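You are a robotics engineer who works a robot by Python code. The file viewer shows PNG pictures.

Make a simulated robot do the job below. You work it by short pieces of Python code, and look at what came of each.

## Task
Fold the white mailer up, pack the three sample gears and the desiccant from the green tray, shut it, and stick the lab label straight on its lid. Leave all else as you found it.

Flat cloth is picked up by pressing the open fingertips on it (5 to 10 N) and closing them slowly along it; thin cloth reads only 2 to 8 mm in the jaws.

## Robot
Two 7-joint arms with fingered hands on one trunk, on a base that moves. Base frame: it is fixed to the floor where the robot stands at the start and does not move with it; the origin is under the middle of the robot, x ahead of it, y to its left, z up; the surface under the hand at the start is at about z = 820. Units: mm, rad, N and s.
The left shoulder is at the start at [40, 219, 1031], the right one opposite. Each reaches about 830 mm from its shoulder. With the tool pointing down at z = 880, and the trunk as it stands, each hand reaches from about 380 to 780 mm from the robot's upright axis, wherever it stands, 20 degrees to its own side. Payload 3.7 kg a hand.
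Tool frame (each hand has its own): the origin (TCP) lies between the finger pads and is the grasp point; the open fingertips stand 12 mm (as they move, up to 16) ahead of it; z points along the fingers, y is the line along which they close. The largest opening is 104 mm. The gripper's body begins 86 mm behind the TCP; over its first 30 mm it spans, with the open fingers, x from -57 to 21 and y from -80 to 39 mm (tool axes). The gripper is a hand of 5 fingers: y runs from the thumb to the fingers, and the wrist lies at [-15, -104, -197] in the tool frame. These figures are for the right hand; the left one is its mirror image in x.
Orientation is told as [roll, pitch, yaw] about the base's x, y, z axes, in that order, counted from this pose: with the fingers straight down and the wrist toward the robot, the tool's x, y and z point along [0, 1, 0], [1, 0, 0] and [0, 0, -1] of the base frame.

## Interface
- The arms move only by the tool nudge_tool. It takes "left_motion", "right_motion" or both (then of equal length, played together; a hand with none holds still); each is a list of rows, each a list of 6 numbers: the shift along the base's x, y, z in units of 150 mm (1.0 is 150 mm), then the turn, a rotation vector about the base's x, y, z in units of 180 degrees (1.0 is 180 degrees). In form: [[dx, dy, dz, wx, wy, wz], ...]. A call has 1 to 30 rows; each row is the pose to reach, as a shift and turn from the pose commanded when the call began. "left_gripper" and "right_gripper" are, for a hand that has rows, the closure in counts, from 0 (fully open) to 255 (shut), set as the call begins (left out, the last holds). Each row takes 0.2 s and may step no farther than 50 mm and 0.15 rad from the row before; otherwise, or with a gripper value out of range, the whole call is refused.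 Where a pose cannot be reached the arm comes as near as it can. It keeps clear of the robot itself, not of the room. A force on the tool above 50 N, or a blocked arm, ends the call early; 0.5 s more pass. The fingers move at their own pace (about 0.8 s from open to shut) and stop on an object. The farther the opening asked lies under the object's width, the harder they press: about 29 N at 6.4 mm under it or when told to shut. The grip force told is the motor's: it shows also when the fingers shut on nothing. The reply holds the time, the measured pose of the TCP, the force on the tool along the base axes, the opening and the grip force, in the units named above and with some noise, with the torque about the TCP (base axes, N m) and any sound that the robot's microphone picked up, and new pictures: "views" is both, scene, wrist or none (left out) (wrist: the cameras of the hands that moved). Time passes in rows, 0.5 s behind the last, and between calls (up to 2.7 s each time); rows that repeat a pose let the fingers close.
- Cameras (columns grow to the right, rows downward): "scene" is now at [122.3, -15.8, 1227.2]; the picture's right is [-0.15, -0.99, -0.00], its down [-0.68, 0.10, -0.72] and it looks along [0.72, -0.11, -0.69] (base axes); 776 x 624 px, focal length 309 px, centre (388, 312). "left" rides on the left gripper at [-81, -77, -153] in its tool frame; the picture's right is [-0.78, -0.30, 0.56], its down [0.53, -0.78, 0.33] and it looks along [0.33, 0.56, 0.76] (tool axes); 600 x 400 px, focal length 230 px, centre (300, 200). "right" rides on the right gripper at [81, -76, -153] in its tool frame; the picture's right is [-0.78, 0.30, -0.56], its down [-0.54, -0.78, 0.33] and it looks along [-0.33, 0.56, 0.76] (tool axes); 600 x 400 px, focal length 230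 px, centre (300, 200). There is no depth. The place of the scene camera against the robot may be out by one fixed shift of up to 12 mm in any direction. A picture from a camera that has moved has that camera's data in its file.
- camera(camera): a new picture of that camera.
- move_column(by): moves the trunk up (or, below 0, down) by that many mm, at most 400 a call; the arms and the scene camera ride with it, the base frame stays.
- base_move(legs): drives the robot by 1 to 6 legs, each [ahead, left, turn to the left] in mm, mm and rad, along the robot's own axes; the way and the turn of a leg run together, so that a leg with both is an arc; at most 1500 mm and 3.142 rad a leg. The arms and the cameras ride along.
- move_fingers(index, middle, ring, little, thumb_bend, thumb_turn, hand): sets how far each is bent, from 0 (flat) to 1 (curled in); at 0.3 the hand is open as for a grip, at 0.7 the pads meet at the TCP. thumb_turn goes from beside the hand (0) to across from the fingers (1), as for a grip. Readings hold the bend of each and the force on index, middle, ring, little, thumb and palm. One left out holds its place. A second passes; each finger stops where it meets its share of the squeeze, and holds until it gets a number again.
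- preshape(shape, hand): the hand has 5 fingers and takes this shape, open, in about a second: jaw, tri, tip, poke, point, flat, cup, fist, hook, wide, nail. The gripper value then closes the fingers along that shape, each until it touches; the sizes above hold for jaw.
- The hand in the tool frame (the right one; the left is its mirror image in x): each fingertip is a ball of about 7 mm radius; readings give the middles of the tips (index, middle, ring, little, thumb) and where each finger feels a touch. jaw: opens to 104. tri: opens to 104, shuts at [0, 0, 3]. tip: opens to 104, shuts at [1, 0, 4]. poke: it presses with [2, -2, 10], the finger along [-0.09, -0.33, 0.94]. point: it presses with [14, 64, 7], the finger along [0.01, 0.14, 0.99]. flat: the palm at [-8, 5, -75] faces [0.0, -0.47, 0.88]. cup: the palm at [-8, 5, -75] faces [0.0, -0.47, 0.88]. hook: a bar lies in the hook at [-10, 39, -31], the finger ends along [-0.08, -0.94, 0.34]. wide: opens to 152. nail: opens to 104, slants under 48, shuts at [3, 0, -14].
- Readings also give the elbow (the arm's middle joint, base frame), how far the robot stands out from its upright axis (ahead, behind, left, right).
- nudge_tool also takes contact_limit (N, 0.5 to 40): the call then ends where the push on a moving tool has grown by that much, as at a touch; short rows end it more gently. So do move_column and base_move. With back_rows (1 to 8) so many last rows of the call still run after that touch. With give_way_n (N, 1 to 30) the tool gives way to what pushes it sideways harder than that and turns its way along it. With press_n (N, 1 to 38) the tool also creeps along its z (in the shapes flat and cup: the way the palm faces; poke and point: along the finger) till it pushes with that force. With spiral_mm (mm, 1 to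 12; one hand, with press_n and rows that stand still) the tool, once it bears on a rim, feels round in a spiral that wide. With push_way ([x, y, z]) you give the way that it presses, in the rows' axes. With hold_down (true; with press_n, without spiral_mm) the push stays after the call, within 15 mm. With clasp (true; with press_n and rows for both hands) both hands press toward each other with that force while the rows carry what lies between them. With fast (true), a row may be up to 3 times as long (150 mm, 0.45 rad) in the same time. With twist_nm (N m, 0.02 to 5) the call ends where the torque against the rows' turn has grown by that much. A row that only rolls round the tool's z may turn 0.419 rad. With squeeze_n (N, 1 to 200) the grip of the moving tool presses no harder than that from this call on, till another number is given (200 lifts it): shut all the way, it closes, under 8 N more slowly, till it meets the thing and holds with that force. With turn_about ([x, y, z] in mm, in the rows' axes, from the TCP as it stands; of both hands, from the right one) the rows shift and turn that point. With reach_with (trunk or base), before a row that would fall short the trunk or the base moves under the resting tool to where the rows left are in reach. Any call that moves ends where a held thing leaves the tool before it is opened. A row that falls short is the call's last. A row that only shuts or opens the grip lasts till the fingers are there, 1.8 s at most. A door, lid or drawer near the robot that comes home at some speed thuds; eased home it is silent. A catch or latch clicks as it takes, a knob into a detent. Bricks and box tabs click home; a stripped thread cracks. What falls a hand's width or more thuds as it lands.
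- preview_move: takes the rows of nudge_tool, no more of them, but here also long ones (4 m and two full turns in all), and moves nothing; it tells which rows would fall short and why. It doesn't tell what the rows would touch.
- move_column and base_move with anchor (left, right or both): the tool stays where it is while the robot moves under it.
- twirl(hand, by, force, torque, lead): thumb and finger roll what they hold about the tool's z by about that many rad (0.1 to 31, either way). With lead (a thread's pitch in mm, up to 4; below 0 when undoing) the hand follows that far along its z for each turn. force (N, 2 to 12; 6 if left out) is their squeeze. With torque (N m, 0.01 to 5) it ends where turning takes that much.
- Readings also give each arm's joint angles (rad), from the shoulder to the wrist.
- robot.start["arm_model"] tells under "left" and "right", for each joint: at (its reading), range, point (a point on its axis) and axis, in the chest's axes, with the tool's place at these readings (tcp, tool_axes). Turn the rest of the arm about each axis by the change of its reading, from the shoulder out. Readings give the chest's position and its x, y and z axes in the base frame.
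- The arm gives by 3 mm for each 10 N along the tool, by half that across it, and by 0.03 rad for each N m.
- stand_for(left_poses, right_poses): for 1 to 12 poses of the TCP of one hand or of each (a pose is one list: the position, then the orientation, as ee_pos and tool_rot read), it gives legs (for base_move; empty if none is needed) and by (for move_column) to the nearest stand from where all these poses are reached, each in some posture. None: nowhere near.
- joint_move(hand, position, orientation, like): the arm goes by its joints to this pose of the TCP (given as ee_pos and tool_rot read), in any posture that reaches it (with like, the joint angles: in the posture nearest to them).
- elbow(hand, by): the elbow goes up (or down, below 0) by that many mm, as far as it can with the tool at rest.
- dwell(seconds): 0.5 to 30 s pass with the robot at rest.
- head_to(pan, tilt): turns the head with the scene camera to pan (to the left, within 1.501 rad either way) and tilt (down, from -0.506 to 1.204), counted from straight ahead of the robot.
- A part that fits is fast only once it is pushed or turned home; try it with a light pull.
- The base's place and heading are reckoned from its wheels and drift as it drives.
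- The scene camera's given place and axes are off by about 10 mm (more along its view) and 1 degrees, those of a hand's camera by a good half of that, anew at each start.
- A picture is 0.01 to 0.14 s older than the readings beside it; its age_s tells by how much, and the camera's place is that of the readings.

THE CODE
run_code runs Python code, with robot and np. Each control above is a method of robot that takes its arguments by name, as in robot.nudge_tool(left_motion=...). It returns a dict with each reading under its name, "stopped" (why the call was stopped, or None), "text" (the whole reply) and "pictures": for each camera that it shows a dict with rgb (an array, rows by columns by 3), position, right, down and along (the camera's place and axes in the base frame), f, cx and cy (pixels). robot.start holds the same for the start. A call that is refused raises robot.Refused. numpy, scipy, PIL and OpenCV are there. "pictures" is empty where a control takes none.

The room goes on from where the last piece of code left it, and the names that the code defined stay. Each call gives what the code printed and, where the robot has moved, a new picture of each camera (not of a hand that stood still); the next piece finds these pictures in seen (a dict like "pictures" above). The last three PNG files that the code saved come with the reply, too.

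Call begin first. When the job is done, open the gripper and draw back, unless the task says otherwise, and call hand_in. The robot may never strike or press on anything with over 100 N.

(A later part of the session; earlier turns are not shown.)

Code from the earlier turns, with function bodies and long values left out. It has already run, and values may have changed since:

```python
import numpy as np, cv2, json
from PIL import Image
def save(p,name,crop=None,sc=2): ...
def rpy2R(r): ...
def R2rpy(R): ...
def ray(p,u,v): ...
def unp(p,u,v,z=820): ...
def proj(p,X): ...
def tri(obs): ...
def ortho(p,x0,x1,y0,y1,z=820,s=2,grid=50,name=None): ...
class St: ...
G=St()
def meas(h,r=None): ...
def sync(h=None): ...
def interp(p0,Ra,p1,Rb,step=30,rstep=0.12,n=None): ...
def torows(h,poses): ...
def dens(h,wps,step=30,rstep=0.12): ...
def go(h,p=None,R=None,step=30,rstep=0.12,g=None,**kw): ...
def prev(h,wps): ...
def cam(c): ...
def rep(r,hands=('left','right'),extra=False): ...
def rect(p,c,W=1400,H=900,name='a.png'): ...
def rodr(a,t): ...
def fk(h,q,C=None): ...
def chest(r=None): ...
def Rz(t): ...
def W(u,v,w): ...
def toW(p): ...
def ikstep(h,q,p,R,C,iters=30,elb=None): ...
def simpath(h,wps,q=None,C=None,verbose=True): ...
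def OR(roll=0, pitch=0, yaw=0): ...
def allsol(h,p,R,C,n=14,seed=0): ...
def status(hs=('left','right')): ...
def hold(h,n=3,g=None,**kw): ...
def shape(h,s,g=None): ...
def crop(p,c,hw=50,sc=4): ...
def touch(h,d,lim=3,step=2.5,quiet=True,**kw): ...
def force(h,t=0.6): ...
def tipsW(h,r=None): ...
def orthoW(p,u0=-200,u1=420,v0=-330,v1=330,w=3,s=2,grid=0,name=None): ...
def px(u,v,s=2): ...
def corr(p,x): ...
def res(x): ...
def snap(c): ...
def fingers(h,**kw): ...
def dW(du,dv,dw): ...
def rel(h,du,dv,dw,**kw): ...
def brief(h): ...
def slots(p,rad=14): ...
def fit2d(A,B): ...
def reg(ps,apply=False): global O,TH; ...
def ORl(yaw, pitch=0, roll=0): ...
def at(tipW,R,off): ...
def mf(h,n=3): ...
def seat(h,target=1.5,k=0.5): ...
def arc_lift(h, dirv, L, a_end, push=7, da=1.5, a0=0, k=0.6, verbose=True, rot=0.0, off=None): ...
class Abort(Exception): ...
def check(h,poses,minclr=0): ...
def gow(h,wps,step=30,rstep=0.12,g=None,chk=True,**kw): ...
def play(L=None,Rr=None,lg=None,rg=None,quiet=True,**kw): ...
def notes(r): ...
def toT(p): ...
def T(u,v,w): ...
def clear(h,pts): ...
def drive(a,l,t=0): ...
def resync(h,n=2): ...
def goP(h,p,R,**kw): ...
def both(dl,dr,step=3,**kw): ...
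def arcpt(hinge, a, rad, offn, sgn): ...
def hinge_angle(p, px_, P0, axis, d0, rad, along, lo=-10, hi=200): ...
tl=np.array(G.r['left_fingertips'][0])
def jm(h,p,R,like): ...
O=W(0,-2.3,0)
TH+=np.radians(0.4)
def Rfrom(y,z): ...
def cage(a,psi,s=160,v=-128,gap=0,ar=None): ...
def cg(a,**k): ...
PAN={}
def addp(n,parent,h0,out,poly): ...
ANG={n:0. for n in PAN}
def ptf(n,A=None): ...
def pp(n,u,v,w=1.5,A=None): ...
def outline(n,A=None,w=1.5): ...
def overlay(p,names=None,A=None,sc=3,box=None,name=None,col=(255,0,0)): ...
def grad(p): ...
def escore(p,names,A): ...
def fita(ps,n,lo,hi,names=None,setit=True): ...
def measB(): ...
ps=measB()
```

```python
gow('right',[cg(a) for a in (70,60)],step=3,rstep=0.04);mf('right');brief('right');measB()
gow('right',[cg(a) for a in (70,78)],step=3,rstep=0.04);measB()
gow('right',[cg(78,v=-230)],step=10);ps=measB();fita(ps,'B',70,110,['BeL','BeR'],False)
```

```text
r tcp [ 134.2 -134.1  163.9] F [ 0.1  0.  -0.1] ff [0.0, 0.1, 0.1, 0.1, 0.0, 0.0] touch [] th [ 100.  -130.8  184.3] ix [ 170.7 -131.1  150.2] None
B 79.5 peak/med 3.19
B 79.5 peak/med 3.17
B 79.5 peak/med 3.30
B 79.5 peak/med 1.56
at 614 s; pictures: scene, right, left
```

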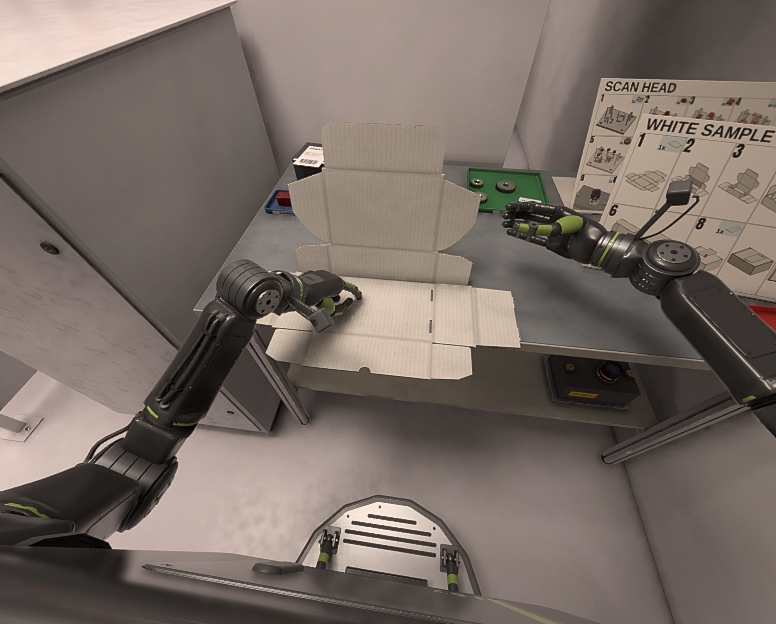

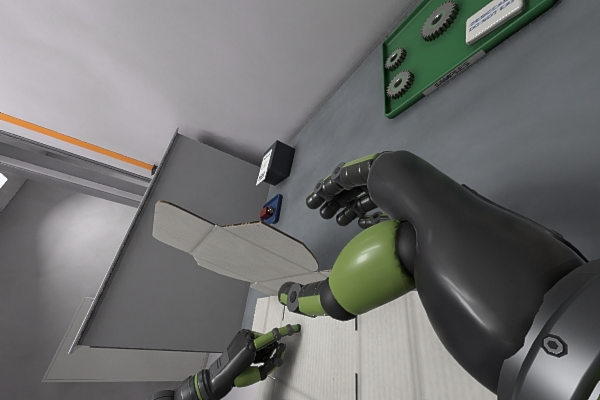

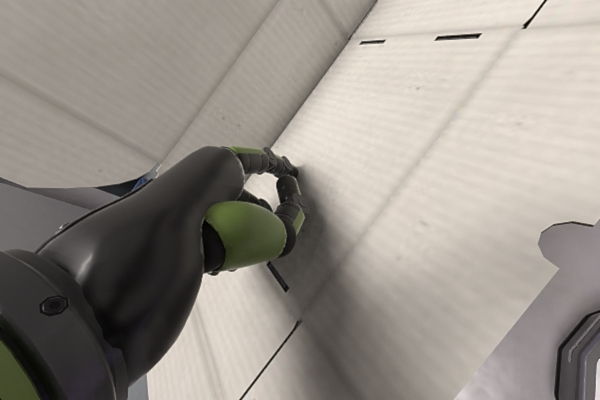

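```python
gow('right',[(W(20,-300,200),ORl(50,-40)),(W(-60,-250,160),ORl(30,-25))])
shape('right','nail',140);hold('right',4);fingers('right',index=0.93);hold('right',6)
th=np.array(G.r['right_fingertips'][4]);print(G.r['right_fingertips'])
rel('left',0,0,25,step=5)
RL=ORl(-80,-3)
gow('left',[(at((0,25,40),ORl(-50,-3),tl),ORl(-50,-3)),(at((6,20,30),RL,tl),RL)]);status(['left'])
goP('left',at((6,20,17),RL,tl),RL)
touch('left',(0,0,-12),3,1);hold('left',12,press_n=15,hold_down=True,push_way=[0,0,-1]);brief('left')
def fw(a,gap=0,r=62):
    c,d,n=arcpt((-76.5,1.5),a,r,8.5+gap,-1);R_=ORl(20,np.interp(a,[0,120],[-25,-5]))
    return at((c[0],-55,c[1]),R_,th),R_
RR=ORl(20,-25)
path=[(at((-185,-100,80),RR,th),RR),(at((-185,-70,-12),RR,th),RR),fw(0,5)]+[fw(a) for a in(30,60,90,118)]
simpath('right',path);status()
```

```text
right nail 140 w 47.0 tips [[1.3, 30.0, -14.0], [-8.6, -4.3, -47.0], [-25.0, -7.2, -55.3], [-35.6, -8.3, -62.5], [0.7, -30.9, -13.9]] bend [0.61, 0.93, 0.95, 0.96, 0.39, 1.0]
right tips [[6.7, -1.8, -30.1], [-8.6, -4.3, -47.0], [-25.0, -7.2, -55.3], [-35.6, -8.3, -62.5], [0.7, -30.9, -13.9]] bend [0.84, 0.93, 0.95, 0.96, 0.39, 1.0] None
[[5.5, -13.7, -45.9], [-8.6, -4.3, -47.0], [-25.0, -7.2, -55.3], [-35.6, -8.3, -62.5], [0.7, -30.9, -13.9]]
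left tcp [ 9.5 83.8 21.6] rpy [  0.2  -1.1 -79.8] elbow [-258.  280.  122.] wrist [  4. 192. 217.] clr 129 q [ 0.75  0.44 -0.44  1.42  1.23 -1.58 -0.91]
l tcp [10.7 83.4  1.5] F [-1.9  3.6 12.6] ff [14.8, 0.0, 0.0, 0.1, 0.1, 0.0] touch [(0, [7.1, 15.5, 3.2])] th [-2.5 53.3 30.8] ix [ 7.8 19.4  6.8] None
 err 25 q=[ 0.18  0.23 -0.81  2.45 -0.23 -1.45  0.5 ] elbow=[-411. -344.   14.] wrist=[-303. -153.  209.]
 err 0 q=[ 0.01  0.29 -0.9   2.26 -0.42 -1.14  0.64] elbow=[-466. -359.   10.] wrist=[-315. -134.  123.]
 err 0 q=[ 0.13  0.22 -0.86  2.13 -0.33 -1.12  0.62] elbow=[-426. -339.   10.] wrist=[-269. -119.  123.]
 err 0 q=[ 0.24  0.16 -0.83  2.18 -0.2  -1.35  0.53] elbow=[-392. -320.   15.] wrist=[-253. -115.  172.]
 err 0 q=[ 0.37  0.09 -0.77  2.13 -0.07 -1.51  0.47] elbow=[-353. -300.   28.] wrist=[-221. -110.  209.]
 err 0 q=[ 0.49  0.04 -0.7   2.01  0.04 -1.59  0.42] elbow=[-318. -284.   45.] wrist=[-178. -105.  231.]
 err 0 q=[ 0.57  0.   -0.66  1.85  0.11 -1.6   0.39] elbow=[-294. -274.   61.] wrist=[-134. -101.  236.]
left tcp [10.7 83.4  1.5] rpy [  0.   -5.2 -80.1] elbow [-269.  279.  109.] wrist [  2. 205. 189.] clr 112 q [ 0.71  0.44 -0.41  1.38  1.26 -1.52 -1.  ]
right tcp [ -59.3 -246.5  158.9] rpy [  0.1 -24.8  29.8] elbow [-385. -570.  224.] wrist [-207. -349.  295.] clr 276 q [ 0.7   1.17 -0.67  2.32  0.87 -0.87  0.58]
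at 637 s; pictures: scene, right, left
```

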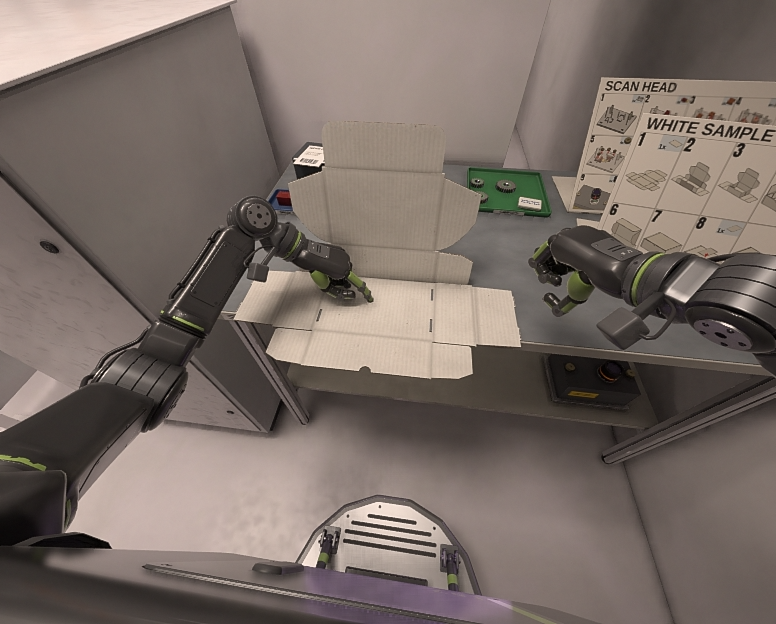

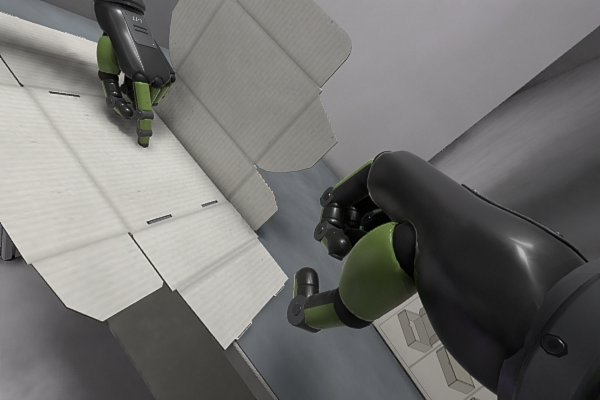

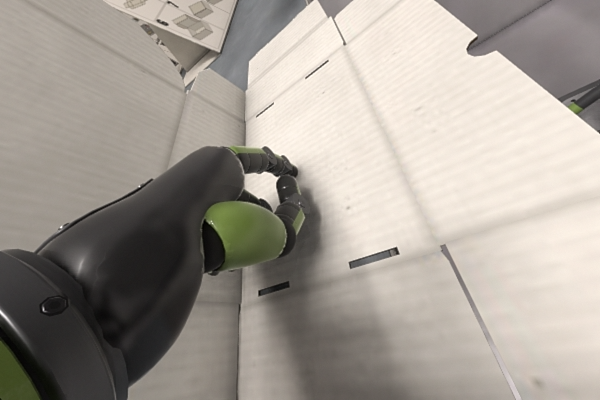

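```python
go('right',at((-90,-110,110),RR,th),RR);status(['right'])
r=robot.elbow(hand='right',by=70);G.r=r;notes(r);sync('right');status(['right'])
gow('right',[(at((-180,-65,35),RR,th),RR),(at((-184,-65,-13),RR,th),RR)]);resync('right')
gow('right',[fw(0,5,r=66)],step=6);brief('right')
for a in (10,30,50,70,90,105,116):
    gow('right',[fw(a-7),fw(a)],step=4,rstep=0.04);mf('right');brief('right')
ps=[snap('scene'),snap('left'),snap('right')];fita(ps,'F',80,135,['FeL','FeR','F']);brief('left')
```

```text
right tcp [-56.3 -98.  109.3] rpy [  0.1 -24.5  20. ] elbow [-283. -425.  110.] wrist [-218. -172.  246.] clr 191 q [ 0.71  0.51 -0.95  2.28  0.16 -1.4   0.86]
right tcp [-55.9 -98.1 109. ] rpy [ -0.2 -24.6  19.9] elbow [-252. -457.  181.] wrist [-219. -171.  245.] clr 202 q [ 1.01  0.63 -1.27  2.28  0.21 -1.35  1.16]
r tcp [-109.9  -44.1  -10.7] F [-2.  -0.1 -1.1] ff [0.0, 0.0, 0.0, 0.0, 1.8, 0.1] touch [(4, [-157.1, -67.6, 0.9])] th [-143.2  -56.   -12.4] ix [-141.7  -49.8   25.1] None
r tcp [-106.6  -43.3    1.9] F [-5.  -1.4 -1.5] ff [0.0, 0.0, 0.1, 0.0, 5.3, 0.0] touch [(4, [-153.3, -65.6, 12.9])] th [-140.3  -53.5    1.7] ix [-137.8  -48.7   38.3] None
r tcp [-102.2  -43.7   20.6] F [-2.9 -1.1 -4. ] ff [0.0, 0.0, 0.0, 0.1, 5.2, 0.1] touch [(4, [-134.1, -53.8, 26.9])] th [-136.7  -54.4   22.8] ix [-131.2  -48.3   58.8] None
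r tcp [-89.8 -43.6  37.3] F [-3.  -1.  -4.7] ff [0.0, 0.0, 0.0, 0.1, 4.6, 0.0] touch [(4, [-119.5, -54.1, 44.6])] th [-124.   -54.1   40.6] ix [-116.6  -47.4   77.2] None
r tcp [-73.6 -42.5  49.9] F [-2.9 -0.1 -3.6] ff [0.1, 0.0, 0.0, 0.0, 4.0, 0.0] touch [(4, [-102.6, -53.0, 57.0])] th [-107.5  -53.1   55.1] ix [-98.2 -45.6  91.2] None
r tcp [-53.6 -41.8  53.9] F [-3.9 -0.8 -2.1] ff [0.0, 0.0, 0.1, 0.0, 3.7, 0.0] touch [(4, [-80.8, -53.4, 57.6])] th [-87.1 -52.2  61.2] ix [-75.8 -44.1  96.6] None
r tcp [-36.  -43.7  52.3] F [-4.1 -0.1 -0.8] ff [0.0, 0.0, 0.0, 0.0, 3.8, 0.0] touch [(4, [-63.1, -55.6, 53.8])] th [-69.2 -53.6  61.3] ix [-56.5 -45.5  95.9] None
r tcp [-25.9 -42.2  50.9] F [-4.4 -0.5  0.1] ff [0.0, 0.0, 0.0, 0.0, 3.6, 0.0] touch [(4, [-52.7, -52.9, 53.2])] th [-58.7 -52.   61.1] ix [-45.  -43.4  95.1] None
F 115.5 peak/med 2.41
l tcp [11.4 83.1  1.4] F [ 0.   0.4 15.3] ff [15.1, 0.0, 0.1, 0.0, 0.0, 0.1] touch [(0, [6.9, 14.8, 2.7])] th [-1.7 52.9 30.7] ix [ 8.7 18.6  7.2] None
at 661 s; pictures: scene, right, left
```

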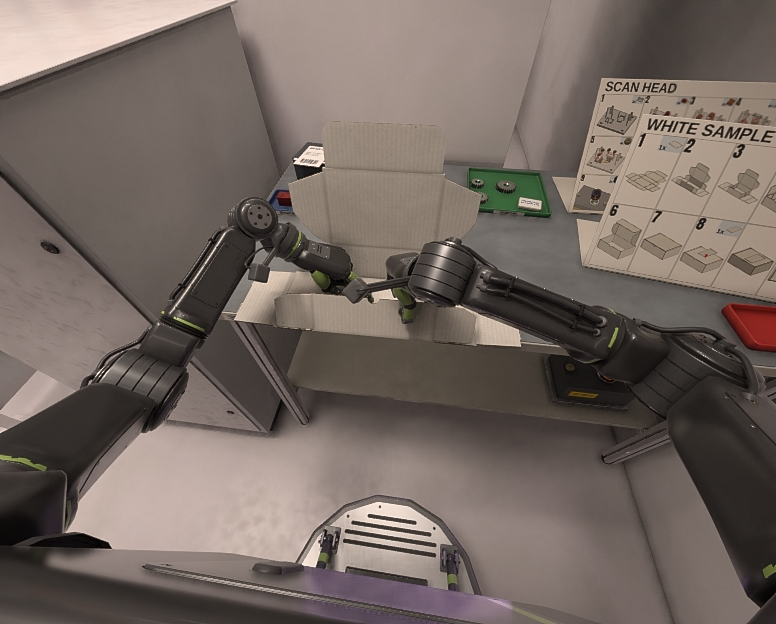

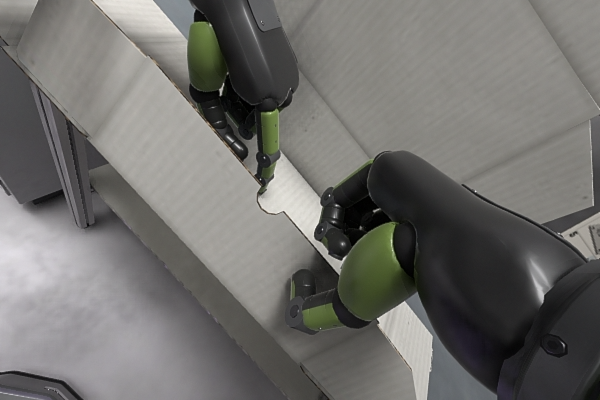

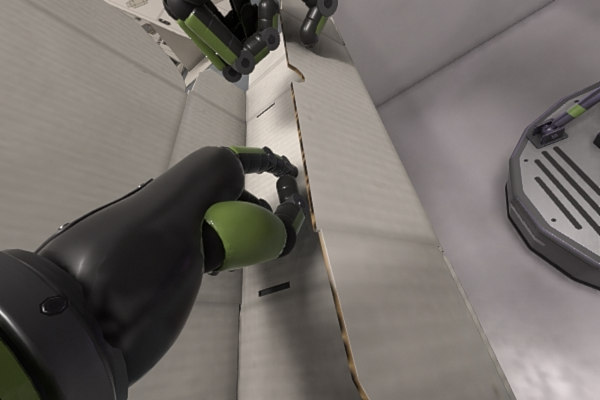

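```python
G.r=robot.dwell(seconds=2)
gow('right',[fw(a) for a in (108,100,92,84,78)],step=3,rstep=0.04);mf('right');brief('right')
def measF():
    ps=[snap('scene'),snap('left'),snap('right')];fita(ps,'F',60,135,['FeL','FeR','F']);return ps
ps=measF();reg([ps[1]]);overlay(ps[1],['F','FeL','FeR','base','SL','SR'],sc=2,name='a.png');
```

```text
r tcp [-65.5 -44.1  53.2] F [-0.4  0.1  0.1] ff [0.0, 0.1, 0.0, 0.0, 0.0, 0.1] touch [] th [-98.  -54.9  60.3] ix [-89.  -46.5  95.3] None
F 85.0 peak/med 2.20
n 4 shift [-1.54  0.08] deg 0.12 res 0.9
at 667 s; pictures: scene, right, a.png
```

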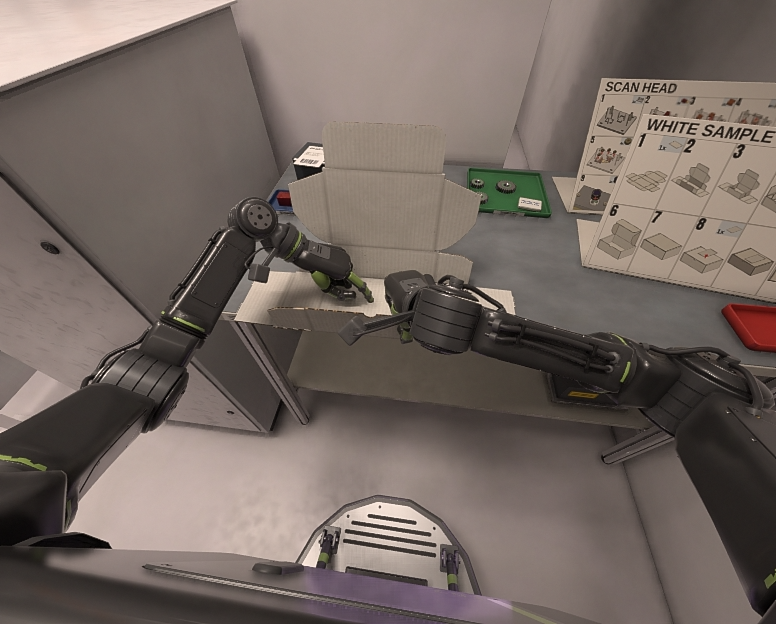

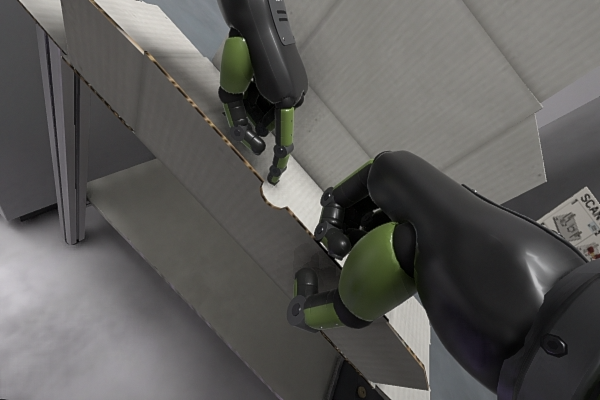

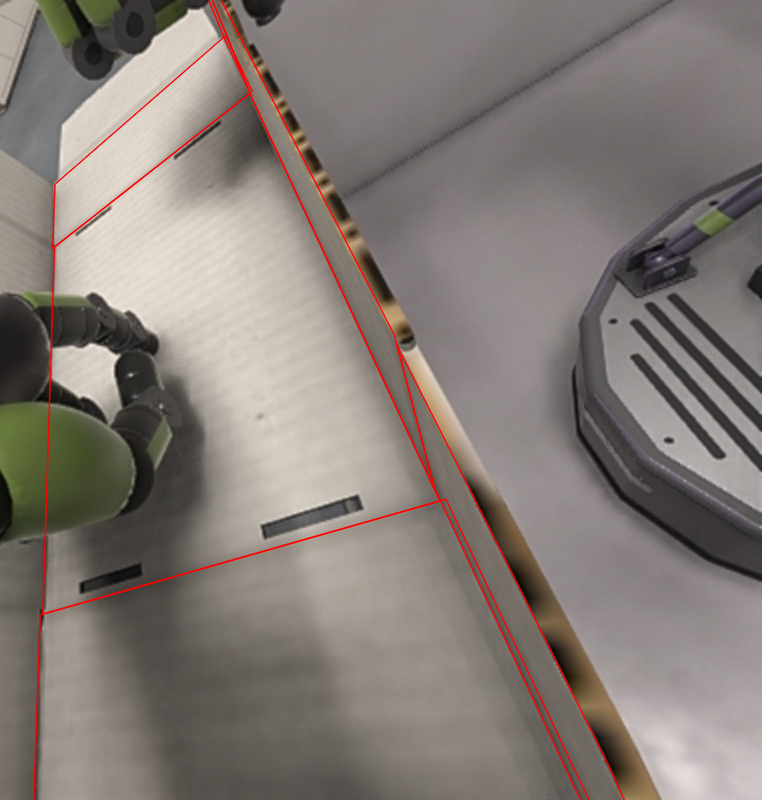

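```python
gow('right',[fw(a) for a in (90,100,110,116,122.5)],step=4,rstep=0.04);mf('right');brief('right');brief('left');measF()
G.r=robot.dwell(seconds=2)
gow('right',[fw(a) for a in (115,108,100,92,84)],step=3,rstep=0.04);mf('right');brief('right');ps=measF()
overlay(ps[1],['F','FeL','FeR','base','SL','SR'],sc=1.5,name='a.png');
```

```text
r tcp [-19.9 -43.5  47.7] F [-3.7  0.2  0.9] ff [0.0, 0.0, 0.0, 0.0, 3.4, 0.1] touch [(4, [-46.4, -53.6, 50.0])] th [-53.  -53.4  58.4] ix [-38.7 -44.6  92.1] None
l tcp [11.5 83.2  1.6] F [-0.1  0.6 15.5] ff [15.5, 0.0, 0.2, 0.1, 0.0, 0.1] touch [(0, [7.0, 16.8, 2.7])] th [-1.6 52.9 30.9] ix [ 8.8 18.7  7.3] None
F 123.0 peak/med 2.94
r tcp [-57.9 -44.7  54.2] F [ 0.  -0.5  0.1] ff [0.1, 0.1, 0.0, 0.0, 0.0, 0.1] touch [] th [-89.9 -55.7  62.3] ix [-80.6 -47.9  95.4] None
F 91.5 peak/med 1.98
at 677 s; pictures: scene, right, left, a.png
```

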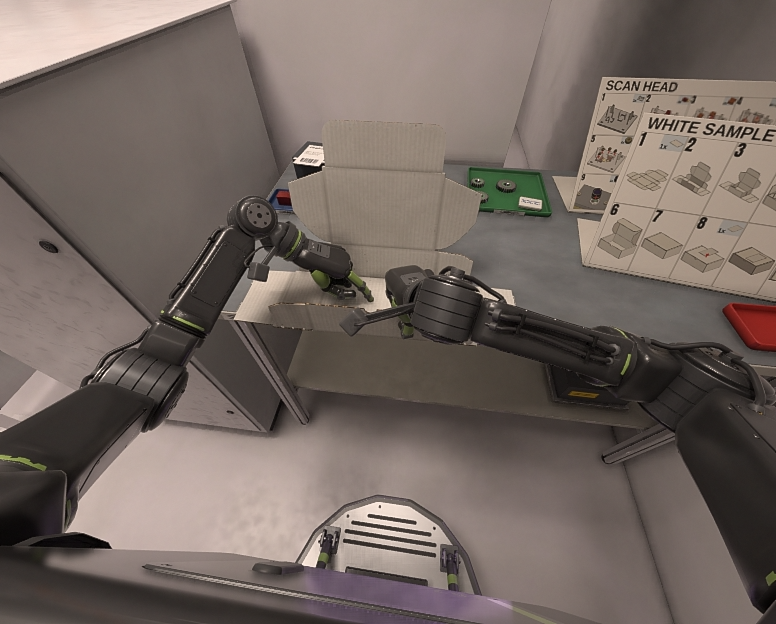

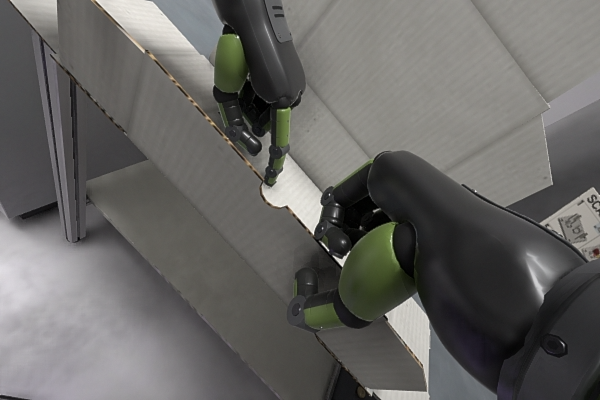

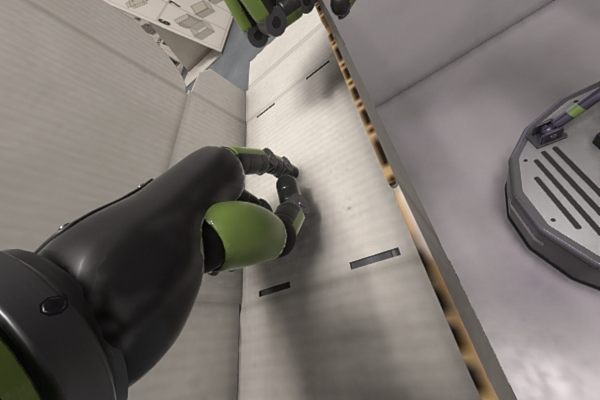

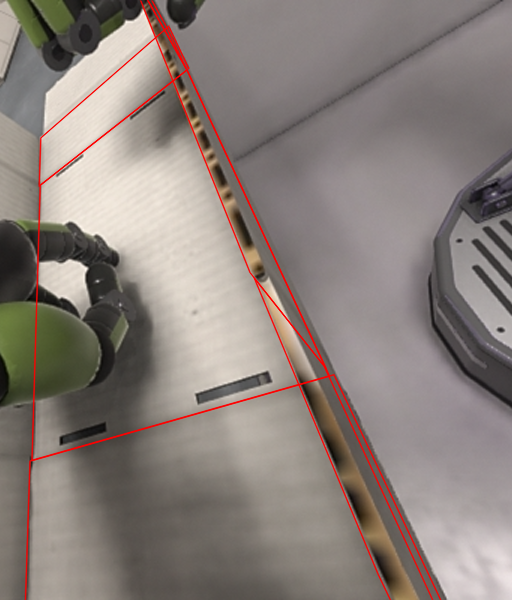

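```python
ANG['F']=90.;O=W(-0.8,0,0)
gow('right',[fw(70,10),(at((-130,-120,130),ORl(30,-10),th),ORl(30,-10)),(W(-80,-290,130),ORl(50,-15))]);status(['right'])
def stick(h):
    shape(h,'point');hold(h,3);fingers(h,index=0.0,thumb_turn=0.0,thumb_bend=0.6);hold(h,6);print(G.r[h+'_fingertips'],G.r[h+'_bend']);return np.array(G.r[h+'_fingertips'][0])
ti=stick('right')
def ear(n,phi,R_,tip,r=55,s=45,gap=0):
    su=-1 if n[0]=='F' else 1;sv=1 if n[-1]=='L' else -1
    X=pp(n,su*(76.5+s),sv*(114.5+r),-7-gap,{**ANG,n:phi});return at(X,R_,tip),R_
RE=ORl(65,-8)
simpath('right',[ear('FeR',0,RE,ti,gap=15,r=120),ear('FeR',0,RE,ti,gap=8)]+[ear('FeR',a,RE,ti) for a in (30,60,90,124)]);
RE2=ORl(78,-8)
simpath('right',[ear('BeR',0,RE2,ti,gap=15,r=120),ear('BeR',0,RE2,ti,gap=8)]+[ear('BeR',a,RE2,ti) for a in (30,60,90,124)]);
```

```text
right tcp [ -78.7 -290.4  130.7] rpy [ -0.2 -15.5  50.3] elbow [-402. -588.  282.] wrist [-167. -419.  294.] clr 258 q [ 1.    1.35 -1.02  2.09  1.67 -0.73 -0.27]
right point None w 0.1 tips [[13.6, 65.1, -1.3], [-9.3, -7.8, -54.5], [-24.5, -9.4, -57.6], [-36.9, -9.8, -60.6], [17.8, 32.9, -26.2]] bend [0.27, 0.97, 0.97, 0.96, 1.0, 0.6]
right tips [[12.8, 95.7, -24.1], [-9.1, -6.9, -57.4], [-25.2, -10.4, -63.4], [-37.1, -9.8, -66.7], [55.1, -17.8, -11.3]] bend [0.0, 1.0, 1.0, 1.0, 0.39, 0.61] None
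[[12.8, 95.7, -24.1], [-9.1, -6.9, -57.4], [-25.2, -10.4, -63.4], [-37.1, -9.8, -66.7], [89.4, 0.7, -51.7]] [0.0, 1.0, 1.0, 1.0, 0.39, 0.15]
 err 0 q=[ 0.79  1.35 -1.12  1.96  1.88 -0.72 -0.86] elbow=[-414. -591.  262.] wrist=[-169. -448.  190.]
 err 0 q=[ 0.85  1.2  -1.17  2.03  1.6  -0.71 -0.53] elbow=[-378. -575.  237.] wrist=[-162. -383.  190.]
 err 0 q=[ 0.9   1.1  -1.16  1.9   1.63 -0.77 -0.58] elbow=[-353. -561.  225.] wrist=[-125. -380.  190.]
 err 0 q=[ 0.93  1.01 -1.17  1.82  1.61 -0.8  -0.56] elbow=[-330. -546.  215.] wrist=[-102. -363.  190.]
 err 0 q=[ 0.96  0.93 -1.19  1.79  1.54 -0.81 -0.49] elbow=[-310. -530.  208.] wrist=[ -90. -336.  190.]
 err 0 q=[ 0.98  0.87 -1.21  1.82  1.44 -0.8  -0.36] elbow=[-296. -517.  202.] wrist=[ -95. -304.  190.]
 err 0 q=[ 1.26  0.41 -1.07  0.32  1.93 -1.42 -1.63] elbow=[-194. -399.  238.] wrist=[  89. -458.  185.]
 err 0 q=[ 1.18  0.48 -1.09  0.7   1.9  -1.26 -1.37] elbow=[-209. -418.  218.] wrist=[  82. -393.  186.]
 err 0 q=[ 1.11  0.63 -1.1   1.03  1.88 -1.19 -1.21] elbow=[-238. -461.  209.] wrist=[  46. -390.  193.]
 err 0 q=[ 1.08  0.69 -1.11  1.21  1.86 -1.13 -1.1 ] elbow=[-251. -476.  207.] wrist=[  23. -373.  197.]
 err 0 q=[ 1.08  0.69 -1.13  1.31  1.82 -1.08 -1.  ] elbow=[-252. -476.  205.] wrist=[  12. -346.  199.]
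 err 0 q=[ 1.1   0.62 -1.16  1.3   1.78 -1.05 -0.95] elbow=[-239. -459.  203.] wrist=[  16. -314.  199.]
at 686 s; pictures: scene, right, left
```

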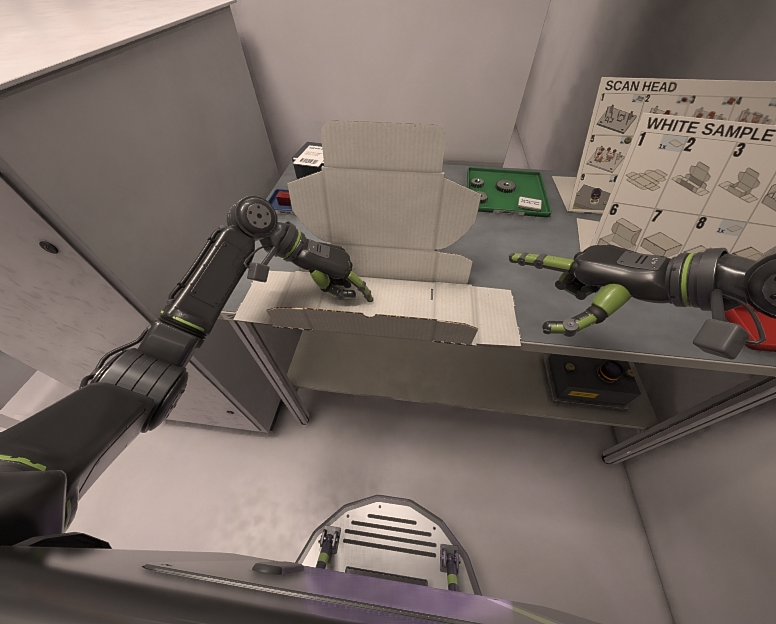

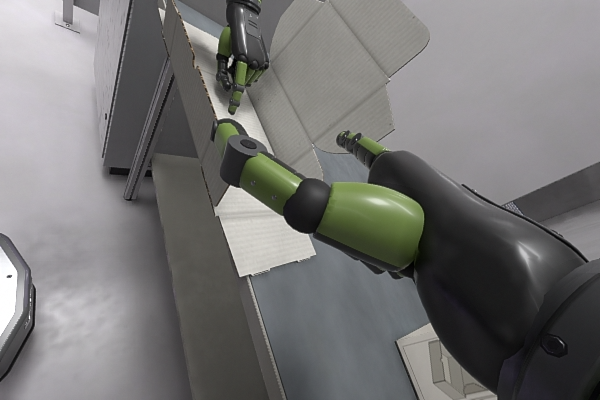

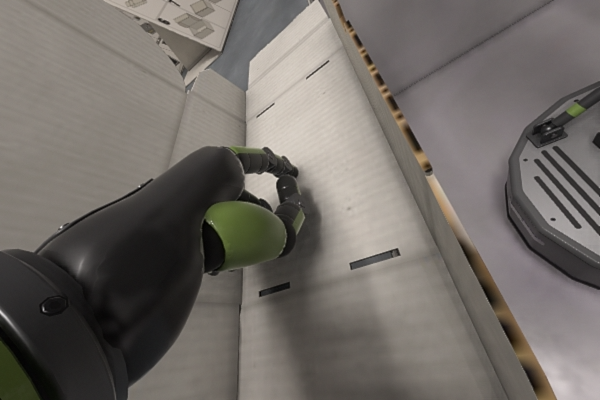

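```python
def stick(h):
    shape(h,'point');hold(h,8);fingers(h,index=0.0);hold(h,4);print(G.r[h+'_fingertips'],G.r[h+'_bend']);return np.array(G.r[h+'_fingertips'][0])
ti=stick('right')
gow('right',[ear('FeR',0,RE,ti,gap=20,r=120,s=80),ear('FeR',0,RE,ti,gap=12)]);resync('right')
for a in (0,20,45,70,95,123):
    gow('right',[ear('FeR',x,RE,ti) for x in ([a-16,a-8,a] if a else [0])],step=4);mf('right');brief('right')
def M3(): return [snap('scene'),snap('left'),snap('right')]
ps=M3();fita(ps,'FeR',90,140)
G.r=robot.dwell(seconds=2)
gow('right',[ear('FeR',x,RE,ti) for x in (112,100,90,80)],step=3);mf('right');brief('right')
ps=M3();fita(ps,'F',75,105);fita(ps,'FeR',60,125);overlay(ps[1],['F','FeR','base'],sc=3,name='a.png',box=(200,0,420,150));
```

```text
right point None w 0.0 tips [[14.0, 63.4, 0.1], [-9.1, -6.9, -57.4], [-25.2, -10.4, -63.4], [-37.1, -9.8, -66.7], [18.8, 28.4, -24.7]] bend [0.28, 1.0, 1.0, 1.0, 0.96, 0.86]
right tips [[12.3, 96.2, -24.2], [-9.1, -6.9, -57.4], [-25.2, -10.4, -63.4], [-37.1, -9.8, -66.7], [17.2, 29.6, -27.0]] bend [0.0, 1.0, 1.0, 1.0, 0.98, 0.87] None
[[12.0, 96.9, -24.7], [-9.1, -6.9, -57.4], [-25.2, -10.4, -63.4], [-37.1, -9.8, -66.7], [17.2, 29.6, -27.0]] [0.0, 1.0, 1.0, 1.0, 0.98, 0.87]
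r tcp [-115.1 -259.3    8.9] F [ 0.2 -0.  -0.3] ff [0.0, 0.0, 0.1, 0.0, 0.0, 0.0] touch [] th [-119.3 -227.2   40.6] ix [ -88.  -171.3   47.3] None
r tcp [ -96.5 -259.6    8.4] F [-1.7 -0.3 -0.1] ff [2.8, 0.0, 0.0, 0.1, 0.1, 0.1] touch [(0, [-58.6, -160.5, 60.5])] th [-101.  -227.4   40. ] ix [ -64.  -166.5   57. ] None
r tcp [ -76.2 -247.3   12.5] F [-6.2 -0.6  1.4] ff [6.3, 0.0, 0.0, 0.0, 0.1, 0.1] touch [(0, [-41.7, -154.9, 51.7])] th [ -81.4 -215.3   44.2] ix [ -47.  -159.6   50.7] None
r tcp [ -59.8 -227.    12.9] F [-3.8  1.9  6.6] ff [6.0, 0.1, 0.0, 0.0, 0.0, 0.1] touch [(0, [-28.8, -138.6, 49.9])] th [ -64.8 -195.2   44.8] ix [ -32.3 -138.6   52.5] None
r tcp [ -52.1 -205.    14. ] F [-6.8 -3.3  7.4] ff [10.7, 0.0, 0.0, 0.0, 0.0, 0.0] touch [(0, [-21.9, -118.1, 50.9])] th [ -57.5 -173.6   46.3] ix [ -25.3 -118.2   54.8] None
r tcp [ -52.4 -181.2   18.1] F [ 1.5 -2.1 12.1] ff [13.1, 6.5, 0.0, 0.0, 0.0, 0.0] touch [(0, [-20.6, -96.2, 57.4]), (1, [-31.3, -172.6, 47.6])] th [ -56.1 -149.9   50.6] ix [-18.3 -95.8  60.5] None
FeR 107.5 peak/med 1.25
r tcp [ -53.2 -221.     9.7] F [-4.8  0.7  3.9] ff [0.1, 0.1, 0.0, 0.0, 3.2, 0.0] touch [(4, [-51.6, -183.7, 35.0])] th [ -58.  -188.9   41. ] ix [ -16.3 -129.6   60.7] None
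F 88.5 peak/med 1.83
FeR 79.5 peak/med 1.45
at 717 s; pictures: scene, right, left, a.png
```

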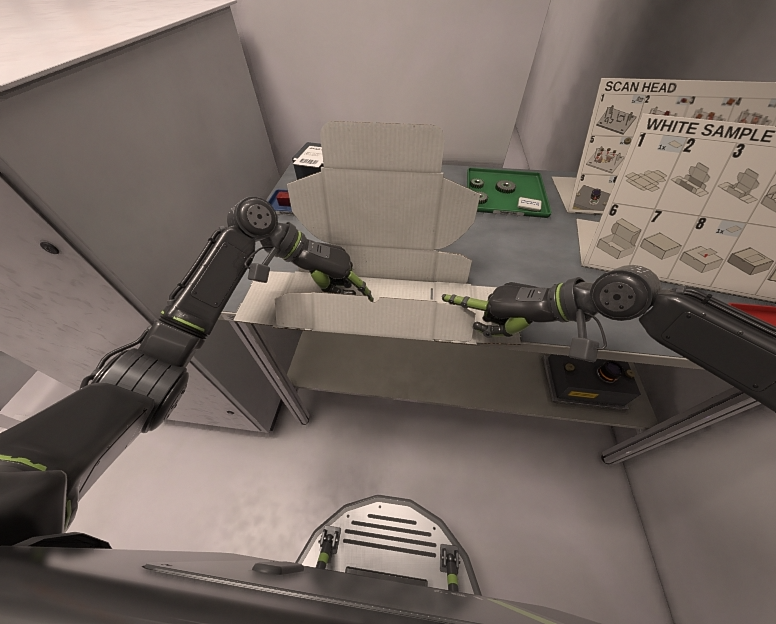

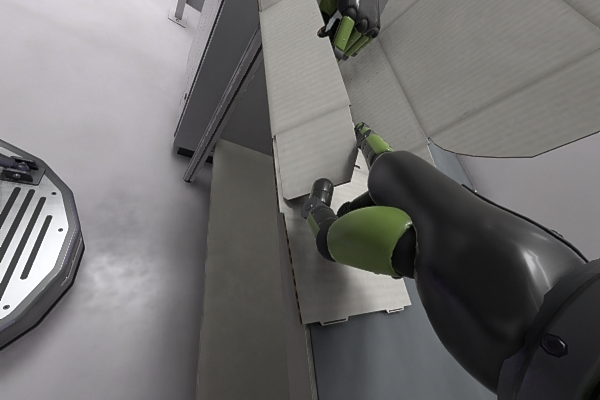

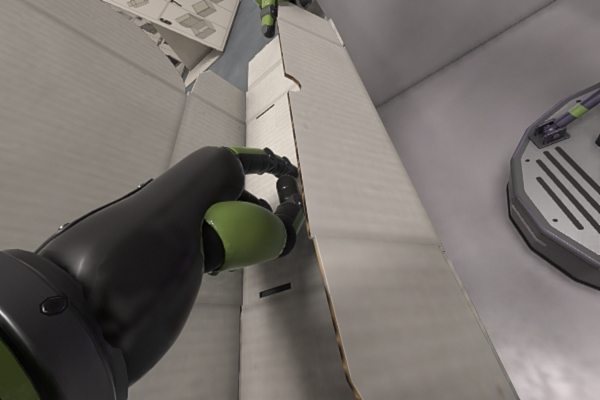

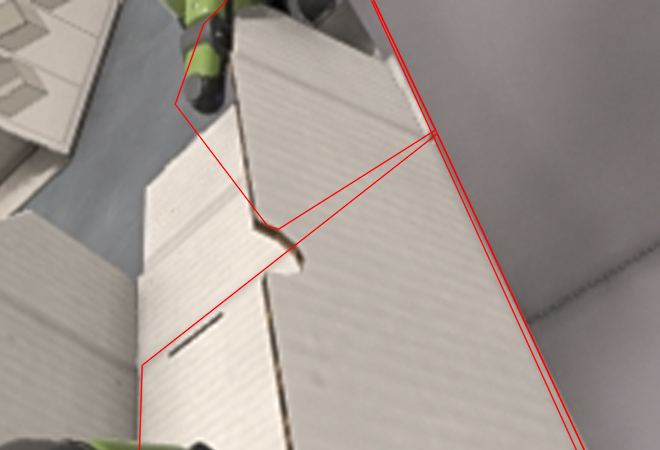

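```python
rel('right',-32,0,0,step=3,contact_limit=12);mf('right');brief('right')
rel('right',0,-90,5,step=8,contact_limit=5);brief('right');brief('left')
ANG['FeR']=0
ps=M3();fita(ps,'F',70,130,['F','FeL']);fita(ps,'FeR',-10,60);reg([ps[1]]);reg([ps[0]])
overlay(ps[2],['F','FeR','base','SR'],sc=2,name='a.png');
```

```text
STOP stopped in row 3 (right hand): the held thing left the tool; the commanded pose is now the measured one
r tcp [ -84.2 -222.7    9.2] F [ 0.5 -0.7  0.2] ff [1.5, 0.0, 0.0, 0.0, 1.0, 0.0] touch [(0, [-79.3, -167.2, 71.1]), (4, [-83.9, -185.8, 34.6])] th [ -89.4 -191.3   40.2] ix [ -58.9 -137.1   40.9] stopped in row 3 (right hand): the held thing left the tool; the comma
STOP stopped in row 2 (right hand): the held thing left the tool; the commanded pose is now the measured one
r tcp [ -84.9 -225.1    9.5] F [ 1.  -0.5  0.7] ff [1.0, 0.1, 0.0, 0.1, 0.1, 0.0] touch [(0, [-79.3, -168.3, 71.2])] th [ -88.7 -194.3   40.2] ix [ -56.3 -136.8   45.3] stopped in row 2 (right hand): the held thing left the tool; the comma
l tcp [12.7 83.2  0.6] F [-0.6  1.4 15.6] ff [16.2, 0.0, 0.0, 0.0, 0.0, 0.1] touch [(0, [7.9, 15.7, 2.1])] th [-0.4 53.1 30. ] ix [ 9.3 18.7  6.8] stopped in row 2 (right hand): the held thing left the tool; the comma
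F 92.5 peak/med 1.77
FeR -7.0 peak/med 1.99
n 4 shift [2.09 0.07] deg 0.89 res 1.3
few [((np.float64(40.7), np.float64(-111.3)), (np.float64(46.36307893020222), np.float64(-110.27358121330724)))]
at 722 s; pictures: scene, right, left, a.png
```

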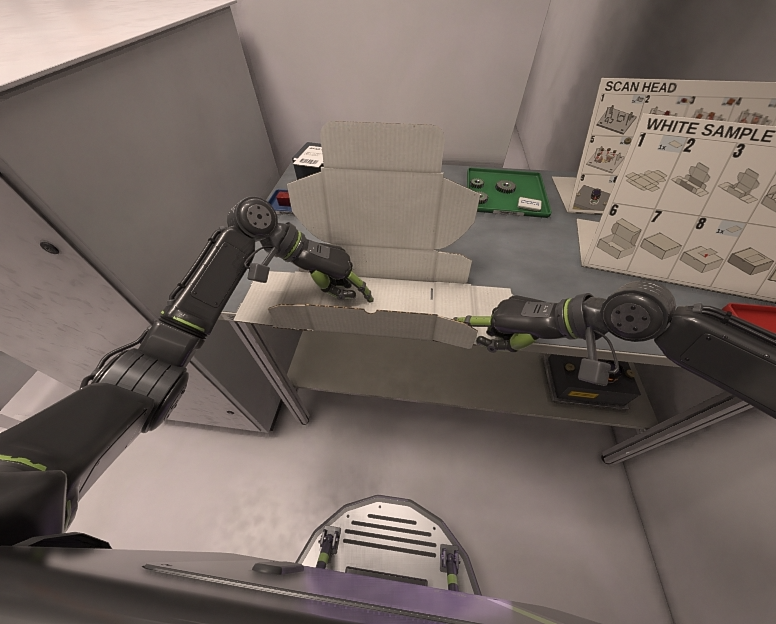

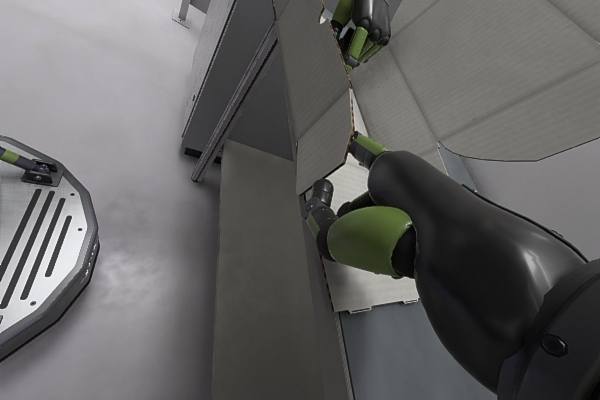

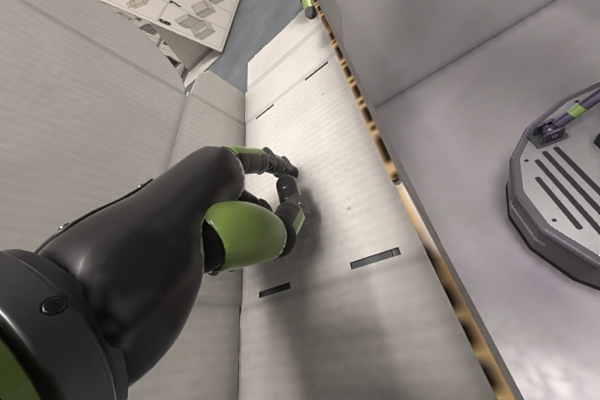

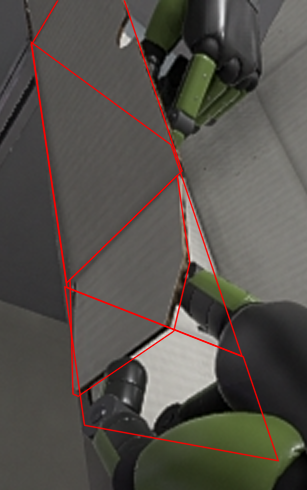

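```python
for i in range(4):
    rel('right',0,-12,12,step=4,contact_limit=6);brief('right')
go('right',W(-90,-330,70),RE,step=15);print(G.r['right_fingertips'],G.r['right_bend'])
ps=M3();reg([ps[1]],True);fita(ps,'F',70,130,['F','FeL']);fita(ps,'FeR',-20,60);fita(ps,'B',70,100,['BeL','BeR','wL','tuck'])
overlay(ps[2],['F','FeR','base','SR','BeR'],sc=3,name='a.png');
```

```text
r tcp [ -84.5 -236.7   20.4] F [0.1 0.6 0.6] ff [0.0, 0.1, 0.0, 0.0, 0.0, 0.0] touch [] th [ -88.4 -205.9   51.1] ix [ -50.9 -148.4   60.9] None
r tcp [ -85.2 -249.1   32.5] F [ 0.  -0.4  0.6] ff [0.1, 0.0, 0.0, 0.0, 0.0, 0.1] touch [] th [ -89.1 -218.2   63.1] ix [ -55.8 -161.4   68.5] None
r tcp [ -84.3 -261.5   44.4] F [ 0.3 -1.  -0.5] ff [0.1, 0.0, 0.0, 0.0, 0.1, 0.0] touch [] th [ -88.1 -230.7   75.1] ix [ -54.8 -173.9   80.4] None
r tcp [ -85.5 -275.2   56.2] F [ 0.3 -0.1  0.4] ff [0.0, 0.0, 0.0, 0.0, 0.0, 0.0] touch [] th [ -89.3 -244.4   86.9] ix [ -55.8 -187.6   92.3] None
[[10.6, 95.8, -23.5], [-9.0, -7.2, -56.6], [-25.2, -10.4, -63.4], [-37.1, -9.8, -66.7], [16.6, 30.1, -26.9]] [0.0, 1.0, 1.0, 1.0, 0.98, 0.87]
few [((np.float64(40.7), np.float64(-111.3)), (np.float64(45.02997311827957), np.float64(-111.80739247311828)))]
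F 98.5 peak/med 2.10
FeR 3.0 peak/med 4.15
B 80.0 peak/med 1.33
at 729 s; pictures: scene, right, a.png
```

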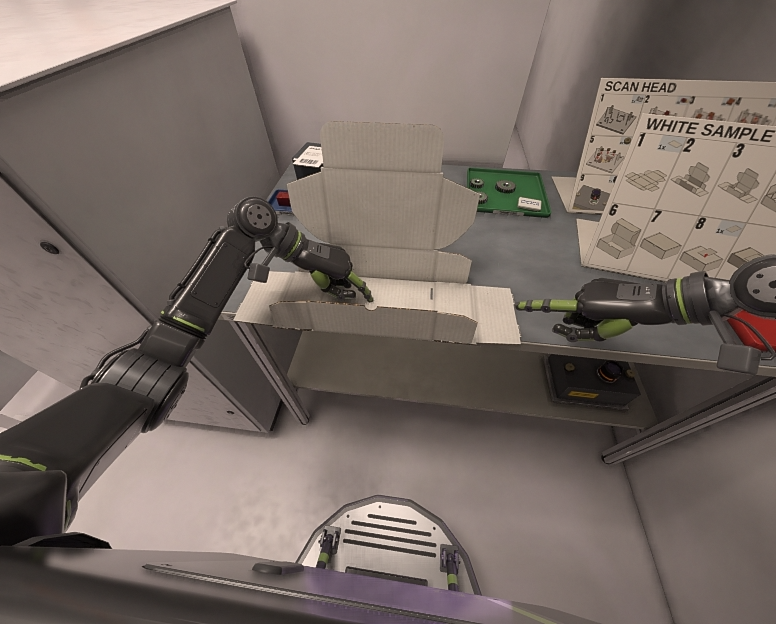

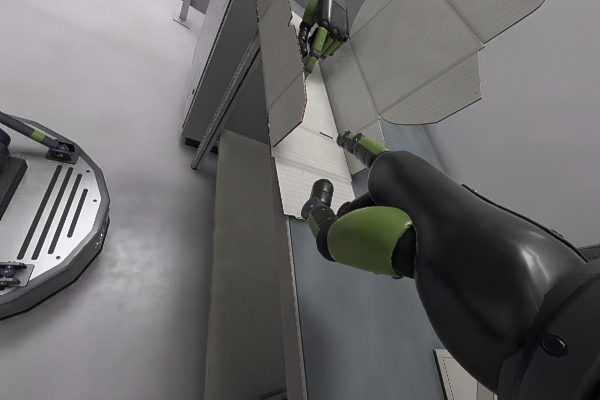

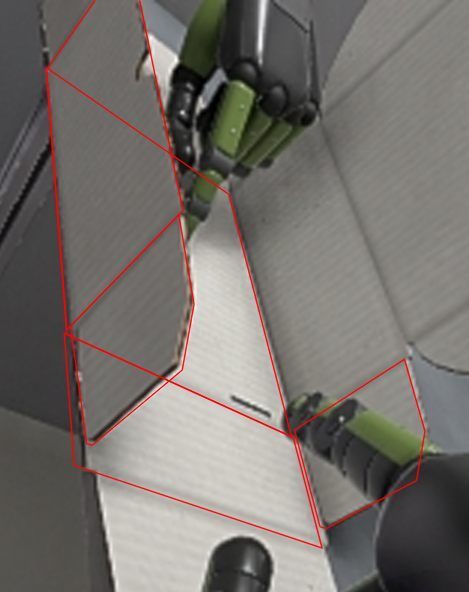

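```python
O=W(2.0,0,0);TH+=np.radians(0.8)
shape('right','point');hold('right',8);ti=np.array(G.r['right_fingertips'][0]);print(G.r['right_fingertips'])
def tipgo(h,pts,R,tip,**kw): return gow(h,[(at(p,R,tip),R) for p in pts],**kw)
Rv=ORl(80,8)
tipgo('right',[(-60,-220,130),(-45,-90,115)],Rv,ti);resync('right');tipgo('right',[(-45,-90,62)],Rv,ti,step=8,contact_limit=4);brief('right');print(tipsW('right'))
ps=M3();fita(ps,'F',70,130,['F','FeL'])
tipgo('right',[(-76,-90,62)],Rv,ti,step=2,contact_limit=5);mf('right');brief('right');ps=M3();fita(ps,'F',70,130,['F','FeL'])
tipgo('right',[(-60,-90,62)],Rv,ti,step=3);ps=M3();fita(ps,'F',70,130,['F','FeL'])
```

```text
right point None w 0.0 tips [[14.0, 63.5, 0.0], [-9.0, -7.2, -56.6], [-25.2, -10.4, -63.4], [-37.1, -9.8, -66.7], [16.6, 30.1, -26.9]] bend [0.28, 1.0, 1.0, 1.0, 0.98, 0.87]
[[14.0, 63.5, 0.0], [-9.0, -7.2, -56.6], [-25.2, -10.4, -63.4], [-37.1, -9.8, -66.7], [16.6, 30.1, -26.9]]
r tcp [ -41.7 -153.7   70.6] F [-0.3  0.4  0.7] ff [0.1, 0.0, 0.0, 0.1, 0.1, 0.0] touch [] th [ -53.  -116.3   92.7] ix [-44.6 -89.4  61.9] None
[[ -44.64  -89.35   61.89]
 [ -32.65 -154.66  127.63]
 [ -17.07 -159.67  134.78]
 [  -5.17 -160.71  137.94]
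 [ -52.98 -116.33   92.75]]
F 97.0 peak/med 2.22
r tcp [ -72.8 -155.    70.2] F [ 1.   0.4 -0.1] ff [1.1, 0.0, 0.1, 0.0, 0.0, 0.1] touch [(0, [-81.9, -90.2, 63.2])] th [ -84.  -117.6   92.3] ix [-75.  -91.2  61.9] None
F 83.0 peak/med 2.22
F 94.5 peak/med 2.02
at 744 s; pictures: scene, right, left
```

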